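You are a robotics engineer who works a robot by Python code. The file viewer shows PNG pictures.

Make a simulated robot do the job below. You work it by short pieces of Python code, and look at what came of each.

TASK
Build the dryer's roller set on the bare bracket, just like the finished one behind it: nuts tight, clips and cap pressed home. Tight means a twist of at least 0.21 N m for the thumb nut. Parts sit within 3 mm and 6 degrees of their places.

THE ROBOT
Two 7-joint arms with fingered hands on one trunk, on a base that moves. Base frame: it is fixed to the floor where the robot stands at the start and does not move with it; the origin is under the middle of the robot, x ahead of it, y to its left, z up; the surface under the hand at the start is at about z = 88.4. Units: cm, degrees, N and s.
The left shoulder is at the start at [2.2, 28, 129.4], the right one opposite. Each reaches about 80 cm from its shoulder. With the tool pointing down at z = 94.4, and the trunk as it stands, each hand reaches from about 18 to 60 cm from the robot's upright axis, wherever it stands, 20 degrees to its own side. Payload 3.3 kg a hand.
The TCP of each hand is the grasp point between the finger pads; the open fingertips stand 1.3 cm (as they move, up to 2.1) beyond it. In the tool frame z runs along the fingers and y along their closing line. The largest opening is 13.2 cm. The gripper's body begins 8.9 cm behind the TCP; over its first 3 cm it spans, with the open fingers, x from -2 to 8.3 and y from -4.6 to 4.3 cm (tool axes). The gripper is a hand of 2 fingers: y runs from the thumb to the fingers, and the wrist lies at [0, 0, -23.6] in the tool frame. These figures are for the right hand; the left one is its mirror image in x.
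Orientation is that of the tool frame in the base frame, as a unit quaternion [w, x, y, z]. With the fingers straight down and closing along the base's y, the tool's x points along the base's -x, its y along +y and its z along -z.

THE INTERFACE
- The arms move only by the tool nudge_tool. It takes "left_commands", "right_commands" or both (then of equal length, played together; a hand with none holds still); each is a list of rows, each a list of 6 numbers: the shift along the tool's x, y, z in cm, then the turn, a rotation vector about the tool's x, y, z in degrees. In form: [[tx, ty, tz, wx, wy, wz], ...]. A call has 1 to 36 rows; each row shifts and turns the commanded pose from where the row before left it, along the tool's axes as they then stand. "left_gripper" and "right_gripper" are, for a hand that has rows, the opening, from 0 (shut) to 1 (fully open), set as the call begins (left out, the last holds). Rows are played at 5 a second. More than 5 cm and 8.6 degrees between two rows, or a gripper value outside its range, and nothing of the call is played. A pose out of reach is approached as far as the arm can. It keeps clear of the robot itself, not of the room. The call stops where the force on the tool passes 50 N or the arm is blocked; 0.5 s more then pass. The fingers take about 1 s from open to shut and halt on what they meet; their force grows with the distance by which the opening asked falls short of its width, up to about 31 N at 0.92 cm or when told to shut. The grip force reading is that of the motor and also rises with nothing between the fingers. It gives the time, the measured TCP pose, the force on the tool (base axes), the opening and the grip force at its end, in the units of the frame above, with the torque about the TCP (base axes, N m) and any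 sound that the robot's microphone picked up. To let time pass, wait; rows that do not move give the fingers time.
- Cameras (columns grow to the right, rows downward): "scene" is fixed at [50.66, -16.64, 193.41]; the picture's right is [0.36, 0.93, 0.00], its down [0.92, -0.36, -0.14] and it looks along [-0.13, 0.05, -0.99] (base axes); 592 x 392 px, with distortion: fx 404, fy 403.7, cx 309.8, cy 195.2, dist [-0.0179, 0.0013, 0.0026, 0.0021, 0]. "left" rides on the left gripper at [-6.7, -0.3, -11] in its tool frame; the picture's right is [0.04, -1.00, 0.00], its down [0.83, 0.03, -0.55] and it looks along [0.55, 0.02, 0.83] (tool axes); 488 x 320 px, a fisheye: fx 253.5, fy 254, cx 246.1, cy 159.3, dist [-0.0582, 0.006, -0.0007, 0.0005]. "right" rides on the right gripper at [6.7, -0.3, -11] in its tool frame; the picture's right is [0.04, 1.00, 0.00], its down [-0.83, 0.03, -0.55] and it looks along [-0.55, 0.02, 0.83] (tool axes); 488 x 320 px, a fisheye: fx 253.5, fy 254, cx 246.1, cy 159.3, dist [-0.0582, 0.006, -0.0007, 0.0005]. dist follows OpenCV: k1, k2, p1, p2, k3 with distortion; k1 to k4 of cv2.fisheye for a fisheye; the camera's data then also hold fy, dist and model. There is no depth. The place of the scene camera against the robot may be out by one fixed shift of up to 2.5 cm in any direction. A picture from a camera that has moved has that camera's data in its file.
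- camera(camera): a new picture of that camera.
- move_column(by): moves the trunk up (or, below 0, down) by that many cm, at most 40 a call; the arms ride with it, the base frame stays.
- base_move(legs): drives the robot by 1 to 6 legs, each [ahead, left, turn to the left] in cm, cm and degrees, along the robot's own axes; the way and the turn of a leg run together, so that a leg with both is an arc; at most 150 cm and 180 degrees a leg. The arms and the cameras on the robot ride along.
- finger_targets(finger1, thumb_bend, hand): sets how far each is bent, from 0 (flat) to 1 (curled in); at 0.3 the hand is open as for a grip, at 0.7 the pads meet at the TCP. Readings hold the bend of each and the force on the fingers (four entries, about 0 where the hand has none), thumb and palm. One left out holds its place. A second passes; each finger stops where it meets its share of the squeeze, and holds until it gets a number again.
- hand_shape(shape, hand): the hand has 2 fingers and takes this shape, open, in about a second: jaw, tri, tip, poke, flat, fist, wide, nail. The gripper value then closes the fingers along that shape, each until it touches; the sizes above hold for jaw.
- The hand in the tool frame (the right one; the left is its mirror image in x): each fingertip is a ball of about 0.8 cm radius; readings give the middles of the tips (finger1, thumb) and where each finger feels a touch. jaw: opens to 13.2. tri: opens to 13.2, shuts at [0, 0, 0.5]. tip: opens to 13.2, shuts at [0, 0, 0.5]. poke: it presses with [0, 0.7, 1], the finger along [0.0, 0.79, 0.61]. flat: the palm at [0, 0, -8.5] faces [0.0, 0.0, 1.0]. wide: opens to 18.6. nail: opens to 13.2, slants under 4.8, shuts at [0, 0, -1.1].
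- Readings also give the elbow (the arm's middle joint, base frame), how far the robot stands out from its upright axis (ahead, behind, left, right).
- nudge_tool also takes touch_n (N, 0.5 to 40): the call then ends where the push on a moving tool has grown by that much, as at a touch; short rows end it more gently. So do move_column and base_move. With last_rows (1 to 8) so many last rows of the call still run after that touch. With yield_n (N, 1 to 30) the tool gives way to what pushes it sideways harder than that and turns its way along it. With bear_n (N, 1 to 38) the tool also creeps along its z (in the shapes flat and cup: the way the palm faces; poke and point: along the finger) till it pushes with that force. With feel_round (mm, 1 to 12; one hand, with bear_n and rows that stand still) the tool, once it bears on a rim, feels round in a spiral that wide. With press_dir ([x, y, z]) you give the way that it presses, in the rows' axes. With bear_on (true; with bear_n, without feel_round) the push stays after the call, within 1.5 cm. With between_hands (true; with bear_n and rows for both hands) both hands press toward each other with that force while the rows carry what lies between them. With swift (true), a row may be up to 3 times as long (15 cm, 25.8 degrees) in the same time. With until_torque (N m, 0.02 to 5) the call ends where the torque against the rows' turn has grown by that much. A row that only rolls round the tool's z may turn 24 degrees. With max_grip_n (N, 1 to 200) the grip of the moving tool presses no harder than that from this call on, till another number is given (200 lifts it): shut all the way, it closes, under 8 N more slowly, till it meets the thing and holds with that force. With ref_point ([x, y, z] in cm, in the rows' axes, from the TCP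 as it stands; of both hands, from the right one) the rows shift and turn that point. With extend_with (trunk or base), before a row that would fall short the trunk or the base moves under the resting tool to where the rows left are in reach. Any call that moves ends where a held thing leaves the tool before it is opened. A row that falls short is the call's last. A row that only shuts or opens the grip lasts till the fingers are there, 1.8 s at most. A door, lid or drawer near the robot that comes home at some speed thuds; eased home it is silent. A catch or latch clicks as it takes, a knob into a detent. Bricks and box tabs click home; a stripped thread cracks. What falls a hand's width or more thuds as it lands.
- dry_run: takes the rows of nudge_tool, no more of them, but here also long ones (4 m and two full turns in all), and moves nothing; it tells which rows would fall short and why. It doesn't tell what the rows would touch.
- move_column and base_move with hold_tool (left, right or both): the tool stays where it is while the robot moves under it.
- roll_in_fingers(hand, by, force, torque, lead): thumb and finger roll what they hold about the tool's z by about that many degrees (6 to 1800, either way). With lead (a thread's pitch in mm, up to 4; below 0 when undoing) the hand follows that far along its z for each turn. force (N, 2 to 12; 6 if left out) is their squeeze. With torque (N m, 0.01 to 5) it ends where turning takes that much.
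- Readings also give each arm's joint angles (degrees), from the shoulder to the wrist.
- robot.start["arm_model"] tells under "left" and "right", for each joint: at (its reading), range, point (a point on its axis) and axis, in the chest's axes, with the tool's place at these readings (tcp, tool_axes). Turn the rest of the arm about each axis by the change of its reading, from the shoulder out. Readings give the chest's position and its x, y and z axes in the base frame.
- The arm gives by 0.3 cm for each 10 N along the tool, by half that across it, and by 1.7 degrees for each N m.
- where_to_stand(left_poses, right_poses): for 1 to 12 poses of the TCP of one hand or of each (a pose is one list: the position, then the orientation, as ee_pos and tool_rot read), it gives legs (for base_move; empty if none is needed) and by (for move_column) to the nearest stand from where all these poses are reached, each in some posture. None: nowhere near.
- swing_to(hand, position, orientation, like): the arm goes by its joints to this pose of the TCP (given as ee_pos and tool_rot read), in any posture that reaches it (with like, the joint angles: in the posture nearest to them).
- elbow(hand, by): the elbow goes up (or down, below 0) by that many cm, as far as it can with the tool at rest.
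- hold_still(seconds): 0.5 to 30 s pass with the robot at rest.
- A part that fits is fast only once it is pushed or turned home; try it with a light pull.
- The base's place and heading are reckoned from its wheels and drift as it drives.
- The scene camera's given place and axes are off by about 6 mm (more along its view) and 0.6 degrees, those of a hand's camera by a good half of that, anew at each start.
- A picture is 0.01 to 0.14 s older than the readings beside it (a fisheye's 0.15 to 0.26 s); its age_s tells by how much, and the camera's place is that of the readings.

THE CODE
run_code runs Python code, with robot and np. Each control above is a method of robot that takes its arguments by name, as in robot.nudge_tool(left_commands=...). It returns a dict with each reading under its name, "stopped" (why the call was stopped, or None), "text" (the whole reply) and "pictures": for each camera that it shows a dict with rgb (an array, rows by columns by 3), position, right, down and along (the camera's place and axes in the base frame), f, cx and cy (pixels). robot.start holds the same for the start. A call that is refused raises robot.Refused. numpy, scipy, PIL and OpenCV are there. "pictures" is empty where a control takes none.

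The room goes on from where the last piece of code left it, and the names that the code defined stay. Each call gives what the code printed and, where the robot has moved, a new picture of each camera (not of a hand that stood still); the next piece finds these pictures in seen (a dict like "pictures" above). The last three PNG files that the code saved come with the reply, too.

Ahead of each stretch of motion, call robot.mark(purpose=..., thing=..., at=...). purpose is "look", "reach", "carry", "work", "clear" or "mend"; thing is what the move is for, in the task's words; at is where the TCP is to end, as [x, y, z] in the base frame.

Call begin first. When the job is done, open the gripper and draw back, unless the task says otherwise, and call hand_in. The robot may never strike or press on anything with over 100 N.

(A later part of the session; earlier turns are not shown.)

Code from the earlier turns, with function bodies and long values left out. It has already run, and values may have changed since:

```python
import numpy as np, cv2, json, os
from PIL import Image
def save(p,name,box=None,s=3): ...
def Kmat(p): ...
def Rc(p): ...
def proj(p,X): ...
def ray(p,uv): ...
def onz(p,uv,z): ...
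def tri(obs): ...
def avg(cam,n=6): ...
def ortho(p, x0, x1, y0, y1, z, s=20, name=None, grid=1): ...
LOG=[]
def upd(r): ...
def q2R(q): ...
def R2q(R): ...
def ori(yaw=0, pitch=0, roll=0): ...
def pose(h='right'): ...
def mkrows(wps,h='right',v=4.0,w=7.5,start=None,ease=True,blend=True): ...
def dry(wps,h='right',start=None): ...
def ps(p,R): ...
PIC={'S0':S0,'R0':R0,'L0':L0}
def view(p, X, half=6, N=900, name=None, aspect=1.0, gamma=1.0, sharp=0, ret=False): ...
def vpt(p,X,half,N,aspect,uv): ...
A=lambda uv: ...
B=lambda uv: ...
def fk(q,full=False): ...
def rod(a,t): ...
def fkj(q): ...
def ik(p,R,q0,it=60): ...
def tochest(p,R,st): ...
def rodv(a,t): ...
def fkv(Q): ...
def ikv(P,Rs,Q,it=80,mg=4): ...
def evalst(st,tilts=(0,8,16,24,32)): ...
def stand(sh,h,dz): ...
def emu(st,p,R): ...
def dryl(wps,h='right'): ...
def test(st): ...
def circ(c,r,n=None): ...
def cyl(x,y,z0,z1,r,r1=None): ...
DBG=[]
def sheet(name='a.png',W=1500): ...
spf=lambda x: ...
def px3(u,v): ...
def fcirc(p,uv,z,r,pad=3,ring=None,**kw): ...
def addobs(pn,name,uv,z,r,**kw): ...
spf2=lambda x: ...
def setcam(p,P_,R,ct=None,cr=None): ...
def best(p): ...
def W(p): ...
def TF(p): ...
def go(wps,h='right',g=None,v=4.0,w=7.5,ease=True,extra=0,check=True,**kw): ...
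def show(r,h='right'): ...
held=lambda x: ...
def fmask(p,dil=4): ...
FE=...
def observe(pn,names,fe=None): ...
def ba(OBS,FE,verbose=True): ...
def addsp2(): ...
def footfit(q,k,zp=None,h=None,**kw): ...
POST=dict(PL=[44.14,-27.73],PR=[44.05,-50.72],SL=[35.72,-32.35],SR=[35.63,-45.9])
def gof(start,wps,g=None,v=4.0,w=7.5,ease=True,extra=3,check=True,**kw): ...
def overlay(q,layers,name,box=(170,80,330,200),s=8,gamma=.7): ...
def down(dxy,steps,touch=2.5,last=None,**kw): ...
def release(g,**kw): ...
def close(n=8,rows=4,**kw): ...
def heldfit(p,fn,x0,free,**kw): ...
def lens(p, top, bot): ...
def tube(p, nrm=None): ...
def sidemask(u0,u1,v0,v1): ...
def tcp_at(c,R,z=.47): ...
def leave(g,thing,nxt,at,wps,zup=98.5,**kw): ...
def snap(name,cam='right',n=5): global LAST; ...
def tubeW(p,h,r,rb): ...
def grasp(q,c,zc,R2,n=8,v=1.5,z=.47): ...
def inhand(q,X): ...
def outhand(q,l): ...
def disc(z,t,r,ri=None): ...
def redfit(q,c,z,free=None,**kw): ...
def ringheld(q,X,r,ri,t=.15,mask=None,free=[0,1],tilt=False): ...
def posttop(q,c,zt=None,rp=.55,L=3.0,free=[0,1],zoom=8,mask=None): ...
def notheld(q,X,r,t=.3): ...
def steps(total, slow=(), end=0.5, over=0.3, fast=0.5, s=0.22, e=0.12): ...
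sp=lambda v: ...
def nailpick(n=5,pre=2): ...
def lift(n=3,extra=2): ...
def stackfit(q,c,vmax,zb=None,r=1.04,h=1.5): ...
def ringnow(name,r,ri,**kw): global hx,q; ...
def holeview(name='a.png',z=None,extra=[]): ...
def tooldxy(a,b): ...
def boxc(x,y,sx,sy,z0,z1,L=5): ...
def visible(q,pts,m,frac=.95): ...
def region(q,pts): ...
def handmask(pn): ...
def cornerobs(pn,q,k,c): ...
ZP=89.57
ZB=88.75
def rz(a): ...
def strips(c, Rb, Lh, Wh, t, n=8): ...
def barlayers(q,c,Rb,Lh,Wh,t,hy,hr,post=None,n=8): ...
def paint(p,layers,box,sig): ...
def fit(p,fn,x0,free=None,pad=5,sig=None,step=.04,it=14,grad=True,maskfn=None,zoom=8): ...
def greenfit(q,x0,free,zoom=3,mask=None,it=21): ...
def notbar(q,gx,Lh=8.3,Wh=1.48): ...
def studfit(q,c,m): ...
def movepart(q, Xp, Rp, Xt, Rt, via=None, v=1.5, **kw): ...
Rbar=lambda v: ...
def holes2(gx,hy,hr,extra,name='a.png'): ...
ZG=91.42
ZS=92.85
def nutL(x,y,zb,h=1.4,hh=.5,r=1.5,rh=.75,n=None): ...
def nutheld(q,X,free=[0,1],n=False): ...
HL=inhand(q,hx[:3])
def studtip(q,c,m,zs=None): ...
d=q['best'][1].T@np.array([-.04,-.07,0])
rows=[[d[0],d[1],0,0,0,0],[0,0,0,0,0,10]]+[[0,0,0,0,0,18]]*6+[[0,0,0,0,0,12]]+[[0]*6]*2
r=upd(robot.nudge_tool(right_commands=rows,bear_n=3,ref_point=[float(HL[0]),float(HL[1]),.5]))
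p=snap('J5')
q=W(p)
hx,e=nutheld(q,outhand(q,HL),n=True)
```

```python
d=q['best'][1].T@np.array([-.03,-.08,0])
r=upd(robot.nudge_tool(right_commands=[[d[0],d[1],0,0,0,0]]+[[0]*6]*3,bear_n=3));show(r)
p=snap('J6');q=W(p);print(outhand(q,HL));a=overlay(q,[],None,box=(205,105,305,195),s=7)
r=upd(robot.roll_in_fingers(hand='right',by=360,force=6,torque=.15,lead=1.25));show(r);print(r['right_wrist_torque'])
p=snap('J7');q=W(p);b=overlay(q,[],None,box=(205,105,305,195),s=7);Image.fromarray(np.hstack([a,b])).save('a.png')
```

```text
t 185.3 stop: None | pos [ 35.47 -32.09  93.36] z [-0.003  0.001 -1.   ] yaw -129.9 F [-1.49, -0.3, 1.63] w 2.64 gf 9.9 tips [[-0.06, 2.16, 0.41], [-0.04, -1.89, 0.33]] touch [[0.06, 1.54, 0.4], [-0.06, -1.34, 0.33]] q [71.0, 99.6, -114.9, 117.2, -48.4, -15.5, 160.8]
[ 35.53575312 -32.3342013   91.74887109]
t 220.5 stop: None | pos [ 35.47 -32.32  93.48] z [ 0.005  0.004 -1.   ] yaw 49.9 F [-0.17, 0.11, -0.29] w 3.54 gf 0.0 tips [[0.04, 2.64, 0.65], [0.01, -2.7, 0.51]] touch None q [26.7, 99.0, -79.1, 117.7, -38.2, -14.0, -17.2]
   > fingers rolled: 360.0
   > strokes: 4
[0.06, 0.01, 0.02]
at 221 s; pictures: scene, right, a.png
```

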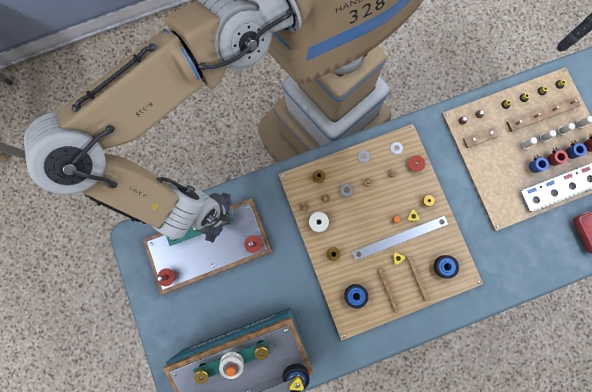

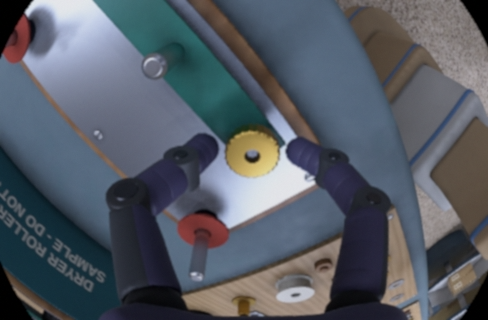

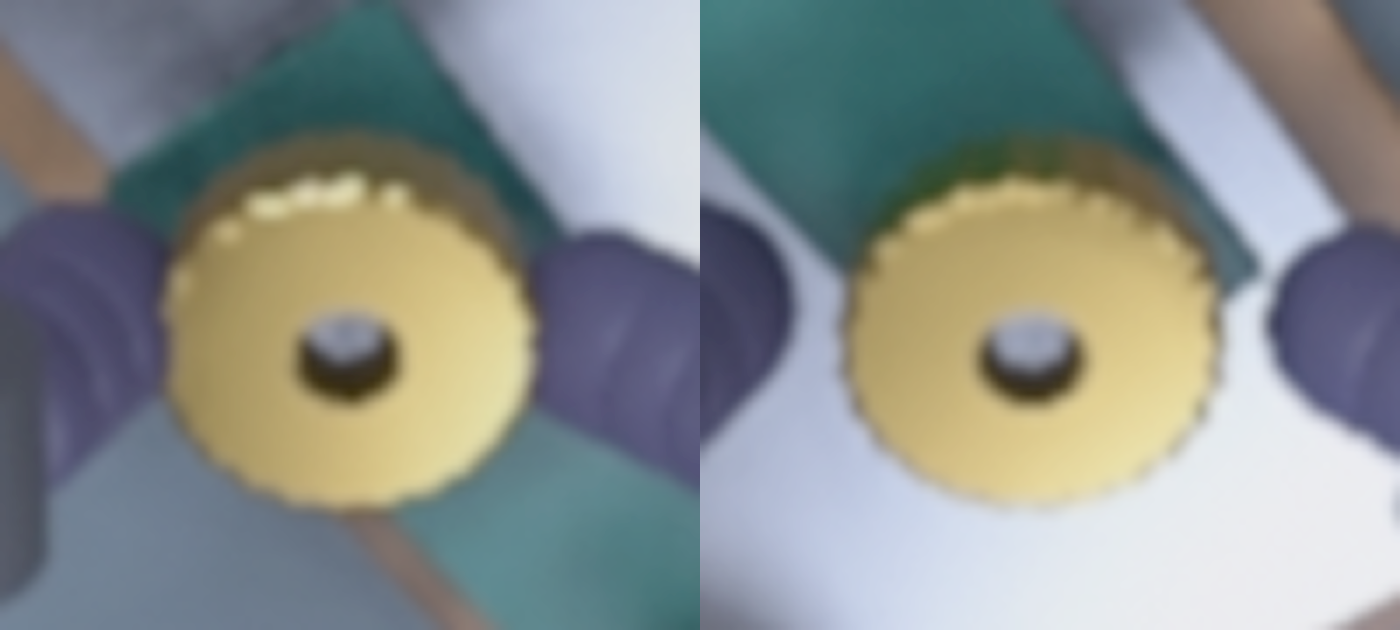

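```python
def nutpos(q,zb):
    X=outhand(q,[0,0,1.6]);X[2]=zb
    def fn(v): return [cyl(v[0],v[1],zb+.45,zb+1.43,1.47),circ((v[0],v[1],zb+1.43),1.38),circ((v[0],v[1],zb+1.43),.38)]
    x,e=fit(q,fn,X[:2],pad=3,it=15,maskfn=sidemask(229,279,130,172));DBG.clear();return np.r_[x,zb],e
nx,e=nutpos(q,91.7);l=inhand(q,nx);print(nx,e,l)
def spin(deg,step=24,dz=0,first=None,pre=0,**kw):
    n=int(np.ceil(abs(deg)/step));rows=[[0]*6]*pre+([first] if first else [])+[[0,0,dz/n,0,0,deg/n]]*n+[[0]*6]*kw.pop('post',0)
    r=upd(robot.nudge_tool(right_commands=rows,**kw));show(r);print('   torque',r['right_wrist_torque'],'turn left',r.get("right joints allow a turn about the tool's z of"));return r
spin(-144,first=[float(l[0]),float(l[1]),.2,0,0,0])
spin(312,pre=1,dz=.08,right_gripper=0,max_grip_n=7,until_torque=.09)
p=snap('J8');q=W(p);overlay(q,[],'a.png',box=(205,105,305,195),s=9);
```

```text
[ 35.633 -32.212  91.7  ] 35.5 [-0.14194371 -0.06328909  1.76781302]
t 222.4 stop: None | pos [ 35.66 -32.14  93.13] z [ 0.009  0.005 -1.   ] yaw -166.3 F [0.1, -0.7, -0.6] w 3.54 gf 0.0 tips [[0.04, 2.64, 0.65], [0.01, -2.7, 0.51]] touch None q [18.2, 98.8, -71.9, 117.5, -36.5, -14.1, -160.4]
   torque [0.02, 0.01, 0.0] turn left [330.0, -10.0]
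t 226.2 stop: None | pos [ 35.67 -32.2   93.02] z [ 0.008  0.007 -1.   ] yaw -118.3 F [-1.7, -0.5, 0.6] w 2.44 gf 7.0 tips [[0.05, 1.83, 0.49], [-0.07, -2.09, 0.43]] touch [[-0.09, 1.46, 0.65], [0.16, -1.47, 0.48]] q [26.7, 98.7, -79.0, 117.4, -38.0, -13.9, 150.8]
   torque [0.0, -0.02, 0.01] turn left [20.0, -320.0]
at 226 s; pictures: scene, right, a.png
```

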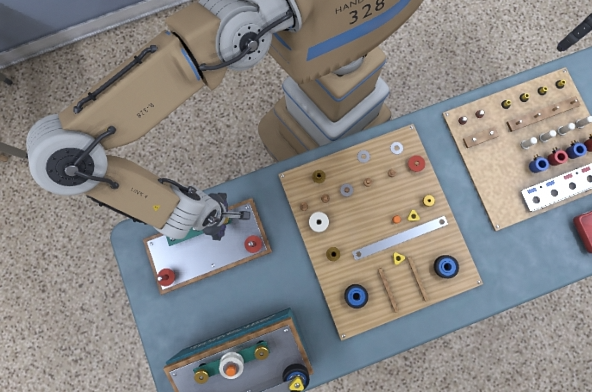

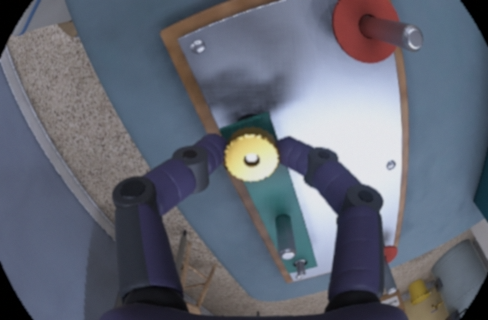

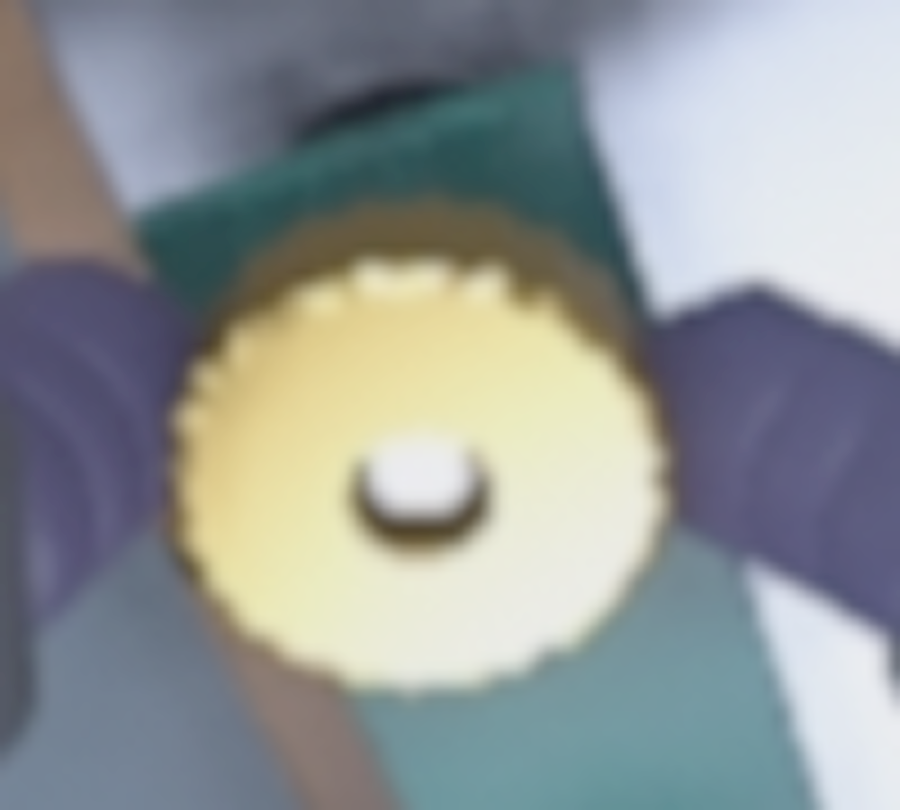

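```python
def stroke(shift=(0,0,0),back=312,fwd=312,grip=7,tq=.09):
    R=pose()[1];d=[float(v) for v in R.T@np.array(shift)]
    spin(-back,pre=1,first=d+[0,0,0] if np.any(shift) else None,right_gripper=3.6/13.2)
    return spin(fwd,pre=1,right_gripper=0,max_grip_n=grip,until_torque=tq)
ims=[]
for i in range(3):
    r=stroke((-.1,-.03,0) if i==0 else (0,0,0))
    p=snap('J9');q=W(p);ims.append(overlay(q,[],None,box=(215,115,290,190),s=6))
    if r['stopped']: break
Image.fromarray(np.hstack(ims)).save('a.png')
```

```text
t 230.3 stop: None | pos [ 35.27 -32.49  93.01] z [ 0.008  0.003 -1.   ] yaw -167.0 F [-1.2, -0.6, -0.3] w 3.44 gf 0.0 tips [[-0.02, 2.27, 0.45], [0.0, -2.77, 0.58]] touch None q [13.6, 99.3, -68.0, 117.7, -36.0, -13.7, -159.4]
   torque [0.08, -0.07, -0.03] turn left [330.0, -10.0]
t 234.2 stop: None | pos [ 35.61 -32.29  92.79] z [ 0.011  0.002 -1.   ] yaw -118.4 F [1.0, -1.2, 0.4] w 2.53 gf 7.1 tips [[0.03, 1.87, 0.55], [-0.02, -2.09, 0.37]] touch [[0.03, 1.39, 0.4], [-0.01, -1.5, 0.42]] q [26.6, 98.5, -79.3, 117.5, -37.8, -14.6, 151.1]
   torque [-0.04, -0.02, 0.02] turn left [20.0, -320.0]
t 238.3 stop: None | pos [ 35.96 -32.13  92.91] z [-0.     0.002 -1.   ] yaw -166.3 F [-0.5, 0.4, 1.8] w 3.57 gf 0.1 tips [[-0.02, 2.32, 0.39], [0.07, -2.69, 0.38]] touch [[-0.15, 2.2, 1.38], None] q [21.5, 97.4, -74.7, 116.2, -37.6, -14.0, -160.8]
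   torque [-0.07, 0.02, -0.03] turn left [330.0, -10.0]
t 242.2 stop: None | pos [ 35.69 -32.33  93.01] z [ 0.006  0.001 -1.   ] yaw -118.2 F [1.7, -0.6, 0.2] w 2.58 gf 6.7 tips [[-0.02, 2.02, 0.49], [-0.08, -2.08, 0.42]] touch [[0.0, 1.41, 0.54], [0.05, -1.39, 0.39]] q [28.3, 98.0, -80.9, 117.0, -38.1, -14.6, 150.7]
   torque [0.04, -0.01, 0.05] turn left [20.0, -320.0]
t 246.8 stop: None | pos [ 35.28 -32.32  93.14] z [ 0.012  0.001 -1.   ] yaw -166.1 F [-0.4, -0.7, -0.6] w 3.66 gf 0.0 tips [[0.0, 2.58, 0.52], [0.07, -2.58, 0.44]] touch None q [19.9, 98.7, -75.3, 117.7, -34.8, -15.1, -161.3]
   torque [-0.01, 0.0, 0.02] turn left [330.0, -10.0]
t 250.9 stop: stopped in row 13 (right hand): the torque grew by the amount asked; the commanded pose is now the measured one | pos [ 35.28 -31.88  93.11] z [ 0.012  0.016 -1.   ] yaw -82.9 F [1.8, 3.0, 0.9] w 2.43 gf 7.0 tips [[0.0, 2.07, 0.49], [0.02, -1.87, 0.41]] touch [[-0.21, 1.67, 0.53], [-0.16, -1.21, 0.44]] q [26.9, 98.5, -80.5, 117.7, -36.6, -14.4, 115.2]
   > stopped in row 13 (right hand): the torque grew by the amount asked; the commanded pose is now the measured one
   torque [0.03, -0.01, -0.01] turn left [50.0, -280.0]
at 251 s; pictures: scene, right, a.png
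```

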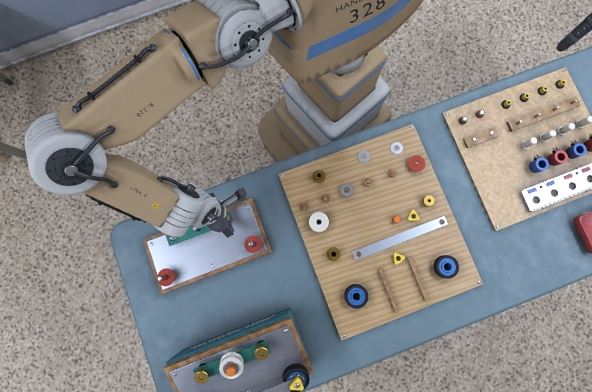

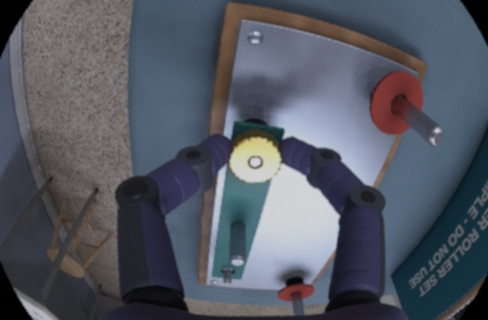

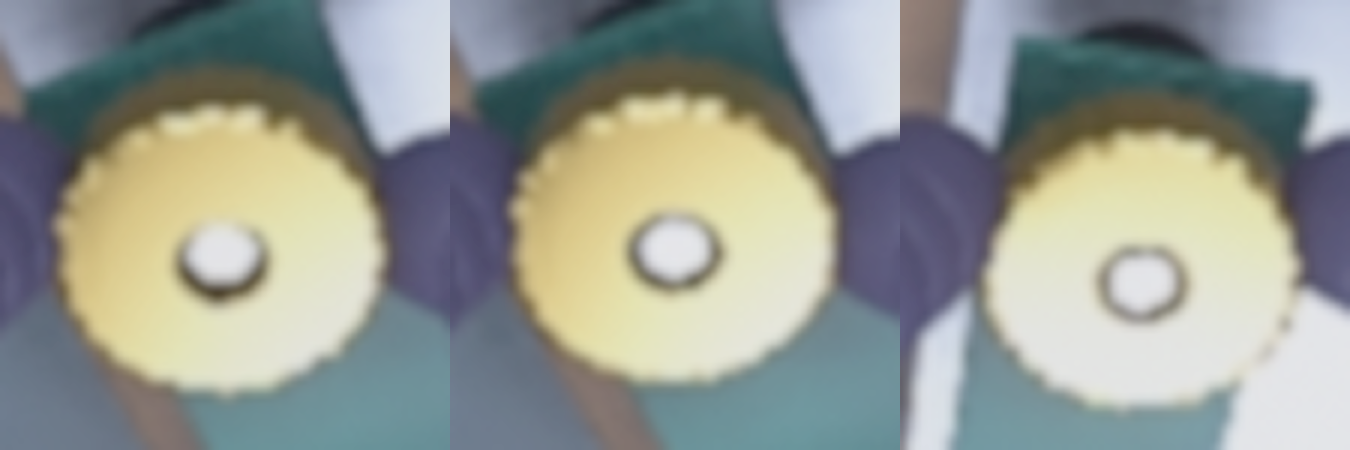

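```python
def nutpos(q,zb):
    X=onz(q,(254,158),zb+1.43)[0]
    def fn(v): return [cyl(v[0],v[1],zb+.45,zb+1.43,1.47),circ((v[0],v[1],zb+1.43),1.38),circ((v[0],v[1],zb+1.43),.40),circ((v[0],v[1],zb+1.43),.31)]
    x,e=fit(q,fn,X[:2],pad=3,it=21,maskfn=sidemask(229,281,130,172));DBG.clear();return np.r_[x,zb+1.1],e
nx,e=nutpos(q,ZG);print(nx,e,inhand(q,nx))
P_,R=q['best'];R2=ori(-40)
release(3.7/13.2)
gof((P_,R),[([nx[0],nx[1],93.05],R2)],w=8,extra=2)
p=snap('J10');q=W(p);nx,e=nutpos(q,ZG);l=inhand(q,nx);print(nx,e,l)
r=upd(robot.nudge_tool(right_commands=[[float(l[0]),float(l[1]),0,0,0,0]]+[[0]*6]*4,right_gripper=0,max_grip_n=20));show(r);print(r['right_wrist_torque'])
spin(90,step=3,until_torque=.26)
p=snap('J11');q=W(p);overlay(q,[],'a.png',box=(205,105,305,195),s=9);
```

```text
[ 35.551 -32.48   92.52 ] 36.7 [-0.56998844  0.1474633   0.56871995]
t 253.0 stop: None | pos [ 35.76 -31.84  93.02] z [ 0.008  0.012 -1.   ] yaw -82.6 F [0.44, 0.73, 0.12] w 3.87 gf 0.0 tips [[-0.04, 2.6, 0.5], [0.03, -2.66, 0.36]] touch None q [27.3, 97.8, -79.7, 116.9, -37.9, -14.2, 115.4]
t 254.9 stop: None | pos [ 35.94 -32.62  92.86] z [-0.003 -0.001 -1.   ] yaw -40.2 F [-0.26, 0.33, 0.63] w 3.88 gf 0.1 tips [[-0.04, 2.6, 0.5], [0.03, -2.66, 0.36]] touch [None, [-0.28, -3.01, 1.45]] q [25.1, 97.6, -77.2, 115.8, -39.0, -13.6, 72.8]
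[ 35.554 -32.479  92.52 ] 22.7 [ 0.39290889 -0.10128557  0.36826625]
t 256.3 stop: None | pos [ 35.58 -32.37  92.97] z [-0.003 -0.001 -1.   ] yaw -40.3 F [-0.25, -0.33, 1.05] w 2.72 gf 19.7 tips [[0.05, 1.92, 0.38], [0.01, -2.06, 0.36]] touch [[-0.03, 1.43, 0.35], [0.0, -1.58, 0.37]] q [24.9, 97.7, -77.5, 116.6, -38.5, -14.3, 73.2]
[-0.02, 0.02, 0.07]
t 265.2 stop: stopped in row 26 (right hand): the torque grew by the amount asked; the commanded pose is now the measured one | pos [ 35.56 -32.36  92.98] z [-0.003  0.001 -1.   ] yaw -113.7 F [-2.0, 0.1, 1.4] w 2.62 gf 20.0 tips [[0.05, 1.92, 0.38], [0.01, -2.06, 0.36]] touch [[-0.06, 1.37, 0.55], [0.08, -1.46, 0.42]] q [25.4, 97.6, -77.8, 116.3, -38.8, -13.9, 146.5]
   > stopped in row 26 (right hand): the torque grew by the amount asked; the commanded pose is now the measured one
   torque [0.02, -0.04, 0.24] turn left [20.0, -320.0]
at 265 s; pictures: scene, right, a.png
```

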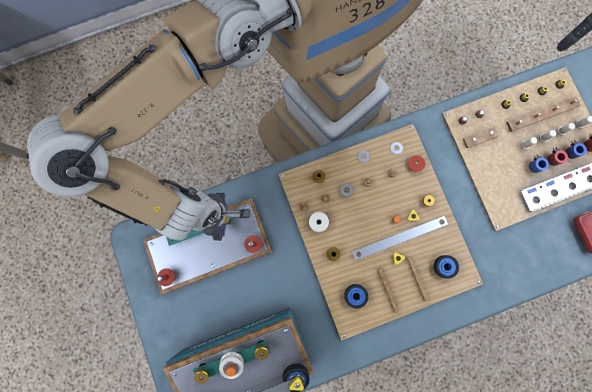

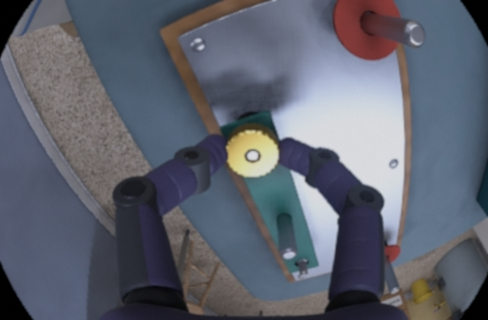

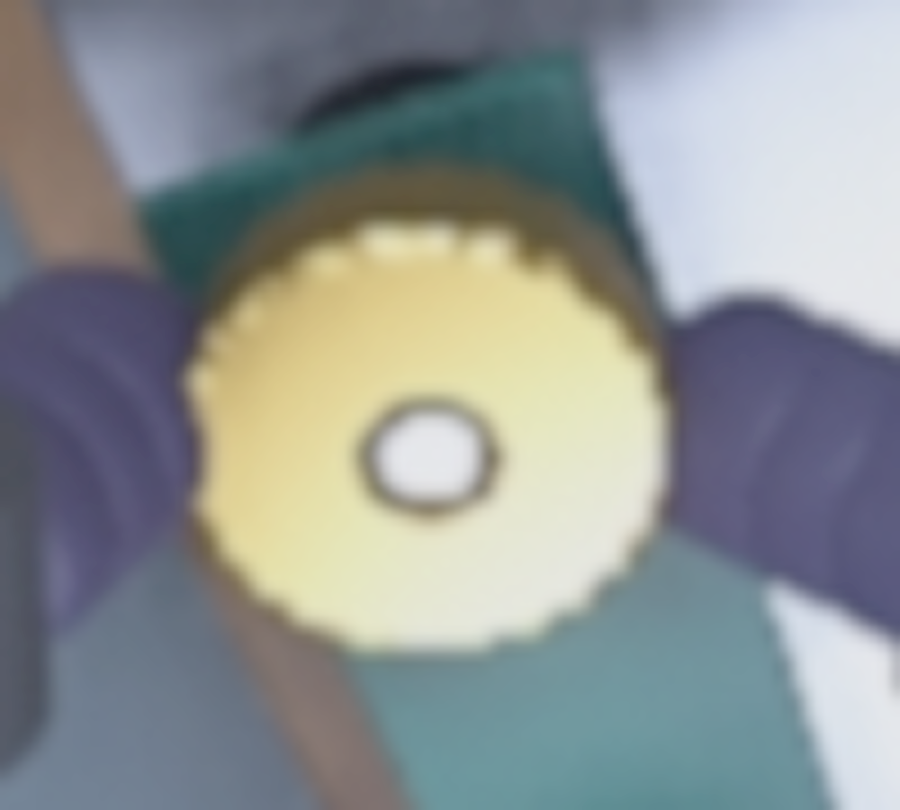

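```python
r=spin(12,step=2,dz=-.04,post=3,until_torque=.13)
print(r['text'][r['text'].find('right_ee_pos'):][:700])
```

```text
t 266.4 stop: stopped in row 4 (right hand): the torque grew by the amount asked; the commanded pose is now the measured one | pos [ 35.59 -32.41  92.92] z [ 0.  0. -1.] yaw -118.2 F [-2.3, 0.6, -0.5] w 2.61 gf 19.9 tips [[0.05, 1.92, 0.38], [0.01, -2.06, 0.36]] touch [[-0.15, 1.39, 0.43], [0.06, -1.52, 0.41]] q [25.3, 97.8, -78.0, 116.7, -38.3, -14.3, 150.9]
   > stopped in row 4 (right hand): the torque grew by the amount asked; the commanded pose is now the measured one
   torque [0.0, -0.02, 0.3] turn left [20.0, -320.0]
right_ee_pos: [35.59, -32.41, 92.92]
right_tool_rot: [0.0, 0.858, 0.514, 0.0]
right_force: [-2.3, 0.6, -0.5]
right_wrist_torque: [0.0, -0.02, 0.3]
right_width: 2.61
right_grasp_force: 19.9
right_shape: tip
right_bend: [0.64, 0.62]
right_finger forces: [18.6, 0.0, 0.0, 0.0, 20.2, 0.0]
right_fingertips: [[0.05, 1.92, 0.38], [0.01, -2.06, 0.36]]
right_touch: [[-0.15, 1.39, 0.43], [0.06, -1.52, 0.41]]
right_joint angles: [25.3, 97.8, -78.0, 116.7, -38.3, -14.3, 150.9]
right_elbow: [26.43, -41.25, 139.19]
right joints allow a turn about the tool's z of: [20.0, -320.0]
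trunk travel left (down, up): [-66.2, 9.9]
robot x, y, heading: [5.22, 11.81, 19.8]
stands out: [45.7, 28.7, 39.6, 63.4]
chest pos
at 266 s; pictures: scene, right
```

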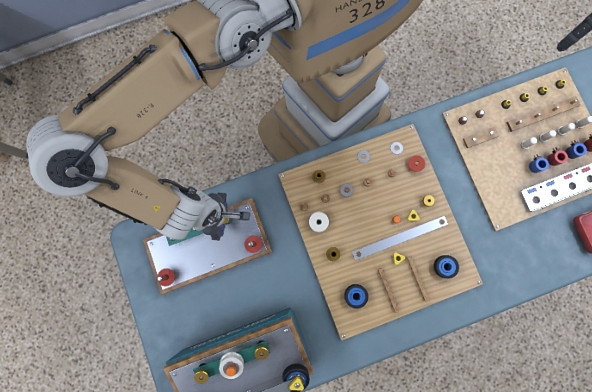

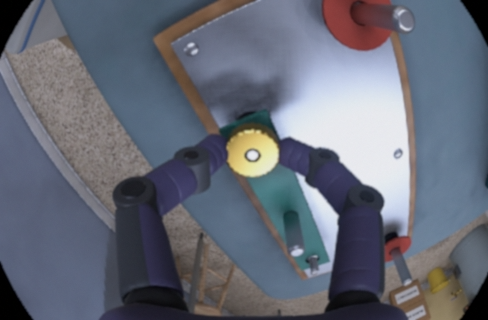

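```python
p=snap('J12');R2=ori(-15);c=np.array(FE['n2'][:2])
leave(4.2/13.2,'thumb nut','thumb nut',[*c,90.35],[([39,-18,98.5],ori(-85)),([47,6,97.5],ori(-30)),([c[0]-.1,c[1]-.8,95],R2),([c[0]-.1,c[1]-.2,93],R2)],zup=97)
p=snap('K1');q=W(p)
x,e=fit(q,lambda v:nutL(v[0],v[1],ZB,1.43,.45,v[2]),[*c,1.48],pad=3,it=21,maskfn=fmask);print(x,e,q['best'][0]);sheet('a.png')
```

```text
t 267.6 stop: None | pos [ 35.58 -32.42  92.9 ] z [ 0.001 -0.002 -1.   ] yaw -118.6 F [-0.57, 0.18, -0.06] w 4.37 gf 0.0 tips [[-0.07, 2.93, 0.47], [-0.01, -3.09, 0.37]] touch None q [25.3, 97.8, -78.0, 116.7, -38.2, -14.3, 151.4]
t 272.7 stop: None | pos [50.58 17.69 92.97] z [-0.    -0.002 -1.   ] yaw -15.4 F [-0.14, 0.04, 0.1] w 4.41 gf 0.0 tips [[-0.07, 2.93, 0.47], [-0.01, -3.09, 0.37]] touch None q [78.8, -7.3, -115.4, 43.3, -65.2, 8.9, 90.3]
[50.483 17.826  1.468] 12.0 [50.67927291 17.66416148 92.98602165]
at 273 s; pictures: scene, right, a.png
```

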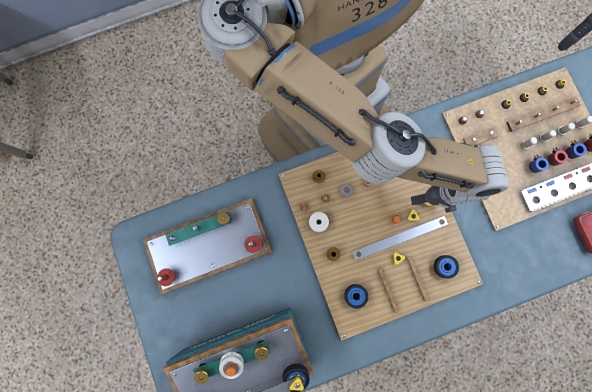

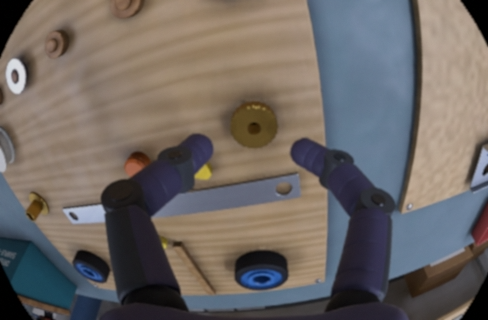

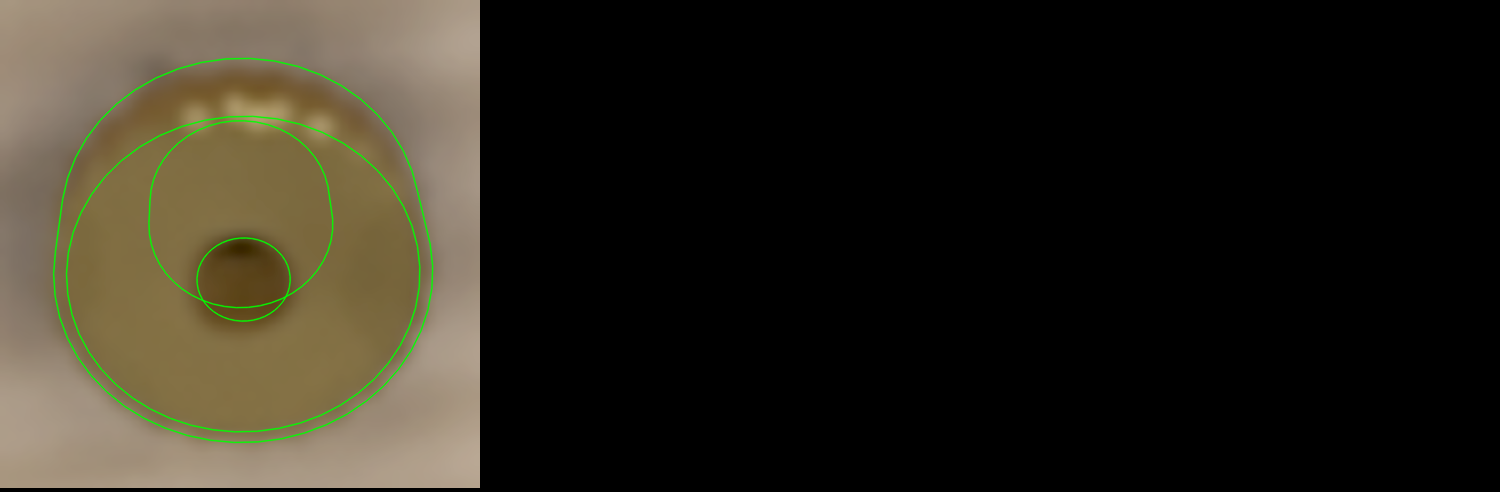

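```python
P_,R=q['best'];x[:2]-=R[:2,0]*.05;grasp(q,x,89.88,R,n=10)
p=snap('K2');q=W(p);hx,e=nutheld(q,[x[0],x[1],ZB]);HL=inhand(q,hx[:3]);print(hx,e,HL)
robot.mark(purpose='carry',thing='thumb nut',at=[35.55,-45.9,93.5])
P_,R=q['best'];R3=ori(160)
gof((P_,R),[(P_+[0,-.5,3.5],R),([43,-8,98.5],ori(50)),([38,-32,99.3],ori(115)),([36,-43,98.8],ori(152)),(np.r_[POST['SR'],96.1]-R3@HL+[0.15,.2,0],R3)],w=8)
p=snap('K3');q=W(p);hx,e=nutheld(q,outhand(q,HL));print('part',hx,e,outhand(q,HL))
m=~region(q,cyl(hx[0],hx[1],hx[2]+.4,hx[2]+1.45,1.6))
def studtip(q,c,m):
    def fn(v): return [circ((v[0],v[1],ZG),.68),circ((v[0],v[1],ZG-.08),.54),cyl(v[0],v[1],ZG-.1,ZS,.39),circ((v[0],v[1],ZS),.33)]
    return fit(q,fn,c,pad=2,it=21,maskfn=lambda p:m,step=.03,zoom=12)
x,e=studtip(q,POST['SR'],m);print(x,e,'d',x[:2]-hx[:2]);sheet('b.png');overlay(q,[cyl(hx[0],hx[1],ZG,ZS,.39),circ((hx[0],hx[1],ZS),.33),circ((hx[0],hx[1],ZG),.66)],'a.png',box=(200,80,310,180),s=11);
```

```text
t 273.6 stop: None | pos [50.3  17.9  90.29] z [-0.004 -0.001 -1.   ] yaw -15.3 F [-0.5, 0.8, 0.2] w 4.41 gf 0.1 tips [[-0.07, 2.93, 0.47], [-0.01, -3.09, 0.37]] touch None q [74.6, -11.5, -119.5, 33.6, -62.3, 12.2, 87.2]
t 275.6 stop: None | pos [50.33 17.88 90.3 ] z [-0.002 -0.002 -1.   ] yaw -15.3 F [-0.07, 0.23, 0.07] w 2.59 gf 9.9 tips [[0.02, 1.95, 0.51], [0.05, -1.99, 0.36]] touch [[0.03, 1.4, 0.49], [-0.04, -1.39, 0.35]] q [74.6, -11.3, -119.4, 33.9, -62.3, 11.9, 87.3]
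[50.243 17.919 88.75   0.     0.   ] 13.8 [0.13683659 0.00584692 1.53874784]
t 282.1 stop: None | pos [ 35.27 -45.56  97.5 ] z [ 0.004  0.001 -1.   ] yaw 159.7 F [0.01, -0.01, -0.5] w 2.59 gf 10.6 tips [[0.02, 1.95, 0.51], [0.05, -1.99, 0.36]] touch [[0.01, 1.43, 0.43], [-0.05, -1.36, 0.38]] q [87.9, 113.4, -114.6, 94.4, -63.0, -1.2, -159.4]
part [ 35.401 -45.649  96.008   0.      0.   ] 11.6 [ 35.4003847  -45.6723928   96.00754285]
[ 35.363 -45.822] 20.4 d [-0.038 -0.173]
at 282 s; pictures: scene, right, b.png, a.png
```

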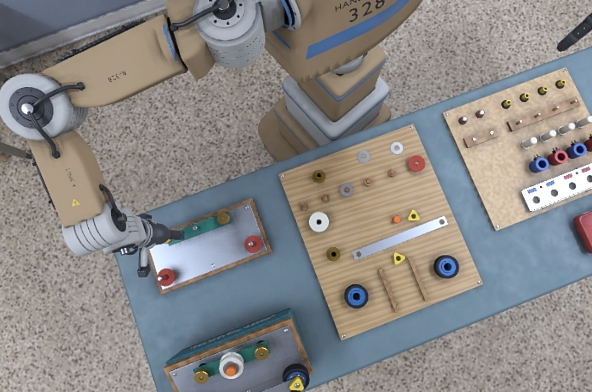

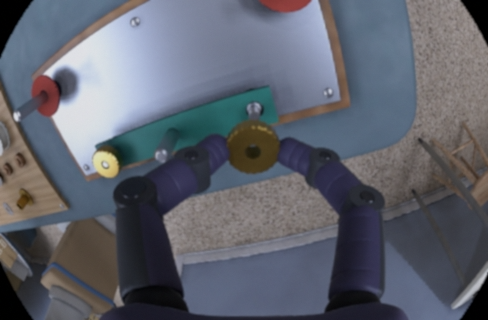

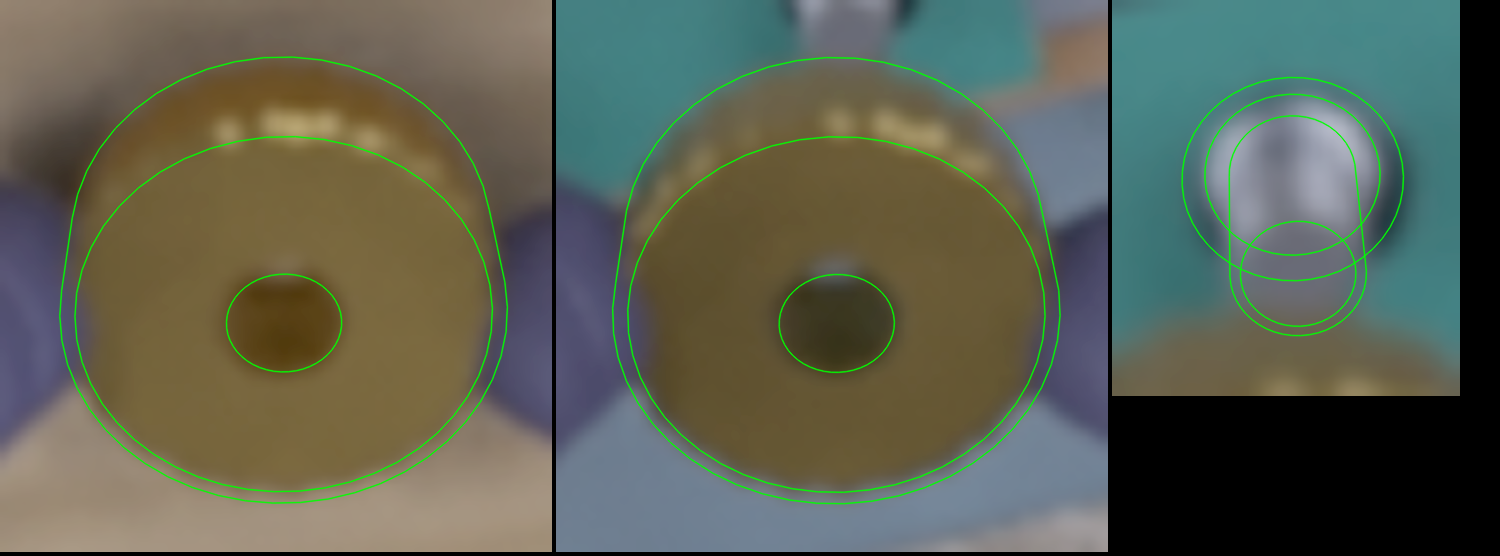

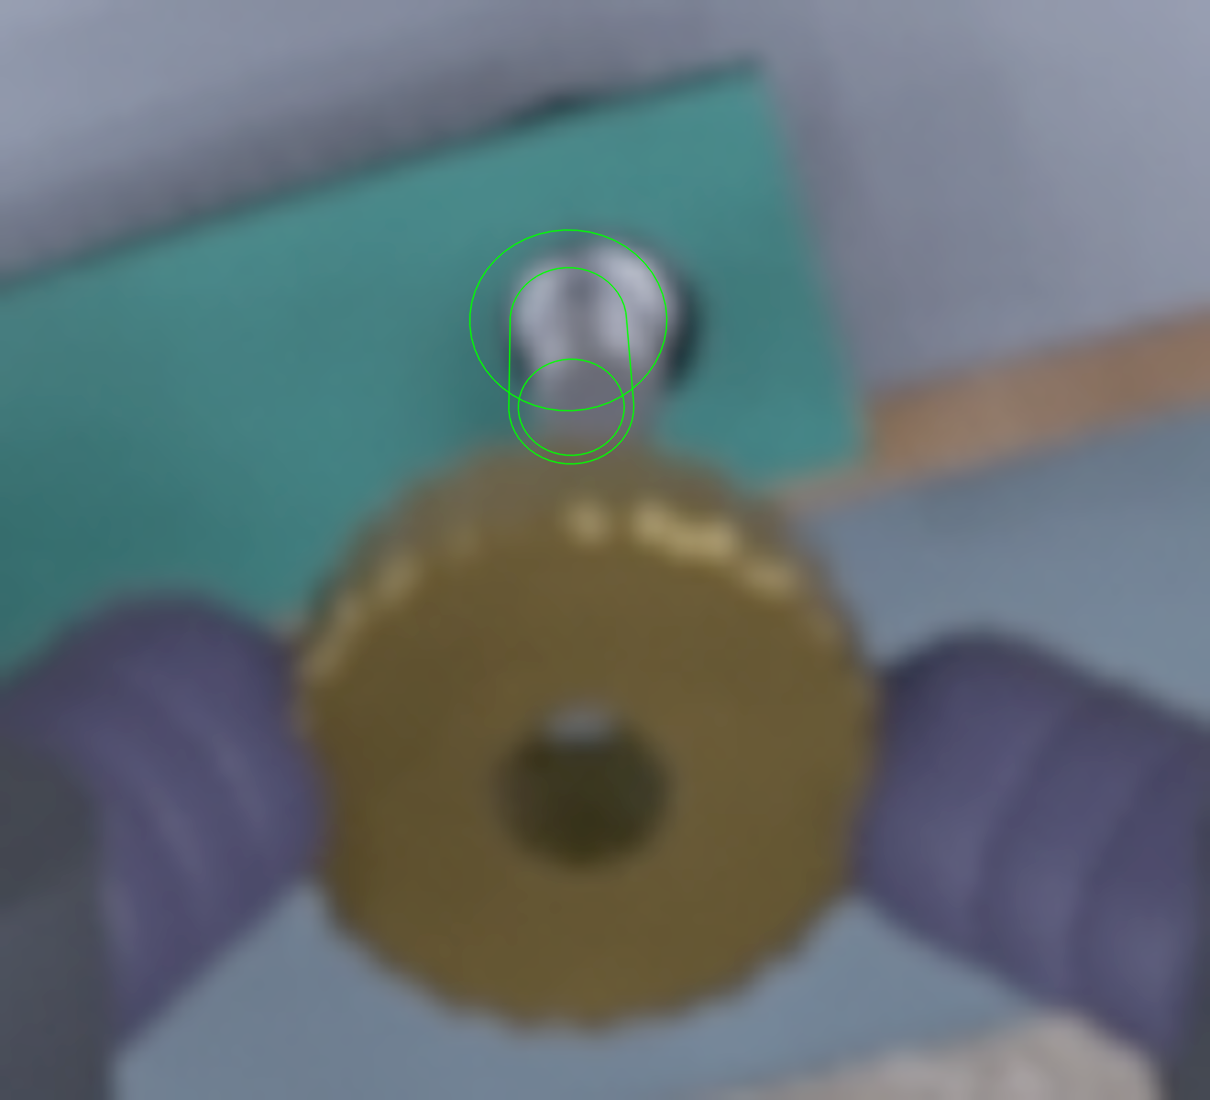

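```python
down([-.04,-.18],[.5]*5+[.3,.2]+[.13]*11,touch=2.5)
p=snap('K4');q=W(p);hx,e=nutheld(q,outhand(q,HL));print('part',hx,e,outhand(q,HL));DBG.clear()
overlay(q,[circ((hx[0],hx[1],ZG),.66)],'a.png',box=(190,90,320,200),s=10);
```

```text
t 284.6 stop: stopped in row 10 (right hand): the force on the tool changed by as much as was asked; the commanded pose now lies on the row's line, as far along as the tool got | pos [ 35.24 -45.73  94.23] z [ 0.004 -0.001 -1.   ] yaw 159.7 F [-0.9, -2.1, -0.8] w 2.59 gf 9.7 tips [[0.02, 1.95, 0.51], [0.05, -1.99, 0.36]] touch [[0.04, 1.4, 0.47], [-0.03, -1.42, 0.53]] q [84.0, 109.0, -122.2, 91.4, -51.6, 1.0, -157.7]
   > stopped in row 10 (right hand): the force on the tool changed by as much as was asked; the commanded pose now lies on the row's line, as far along as the tool got
part [ 35.393 -45.851  92.711   0.      0.   ] 12.9 [ 35.40400276 -45.86992382  92.71143072]
at 285 s; pictures: scene, right, a.png
```

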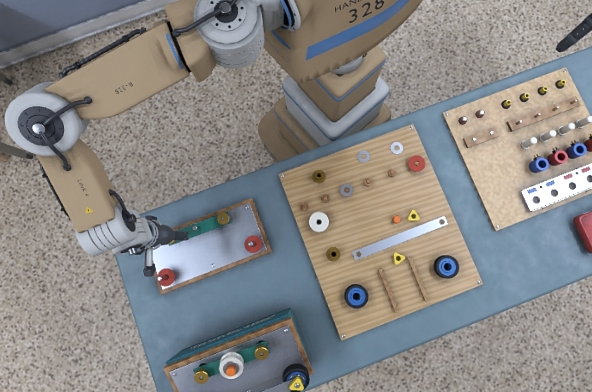

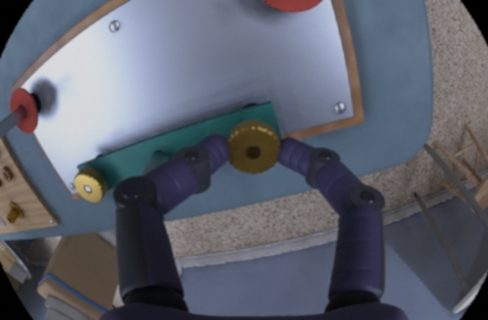

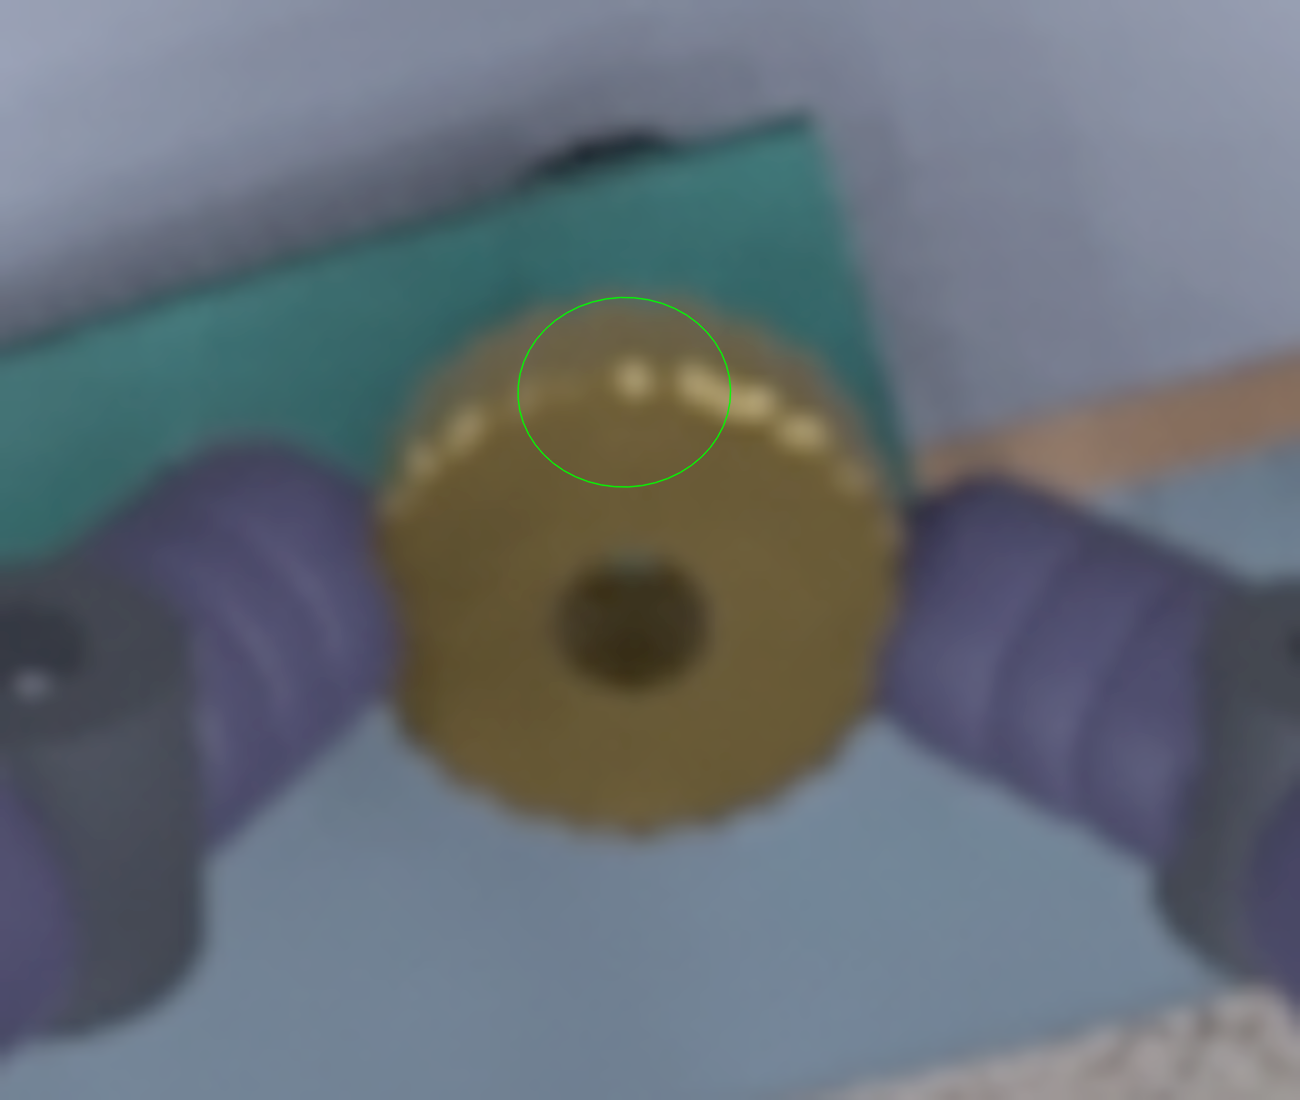

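```python
robot.mark(purpose='work',thing='thumb nut',at=[35.35,-45.95,93])
down([-.05,-.13],[.1,.2,.2,.15]+[.1]*5,touch=3)
print(pose()[0])
r=upd(robot.nudge_tool(right_commands=[[0,0,0,0,0,12]]+[[0,0,0,0,0,22]]*13+[[0,0,0,0,0,12]],bear_n=2.5,ref_point=[float(HL[0]),float(HL[1]),.5]));show(r)
p=snap('K5');q=W(p);nx,e=nutpos(q,outhand(q,HL)[2]);print(nx,inhand(q,nx));overlay(q,[],'a.png',box=(205,105,305,195),s=9);
```

```text
t 286.6 stop: stopped in row 7 (right hand): the force on the tool changed by as much as was asked; the commanded pose now lies on the row's line, as far along as the tool got | pos [ 35.19 -45.81  93.51] z [ 0.006  0.001 -1.   ] yaw 159.7 F [1.2, 0.3, 1.7] w 2.62 gf 10.2 tips [[-0.03, 1.96, 0.44], [0.05, -1.99, 0.36]] touch [[0.0, 1.43, 0.44], [-0.01, -1.39, 0.41]] q [78.6, 106.2, -123.7, 90.0, -44.8, 3.1, -155.7]
   > stopped in row 7 (right hand): the force on the tool changed by as much as was asked; the commanded pose now lies on the row's line, as far along as the tool got
[ 35.19 -45.81  93.51]
t 290.1 stop: None | pos [ 35.31 -46.09  93.38] z [ 0.002  0.001 -1.   ] yaw -150.3 F [1.6, -0.2, 2.1] w 2.62 gf 10.0 tips [[-0.03, 1.96, 0.44], [0.05, -1.99, 0.36]] touch [[0.0, 1.42, 0.47], [-0.02, -1.4, 0.38]] q [115.9, 116.5, -134.2, 84.2, -68.1, -9.0, 140.4]
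[ 35.406      -46.018       92.90275443] [ 0.12142825 -0.02245989  0.43874883]
at 290 s; pictures: scene, right, a.png
```

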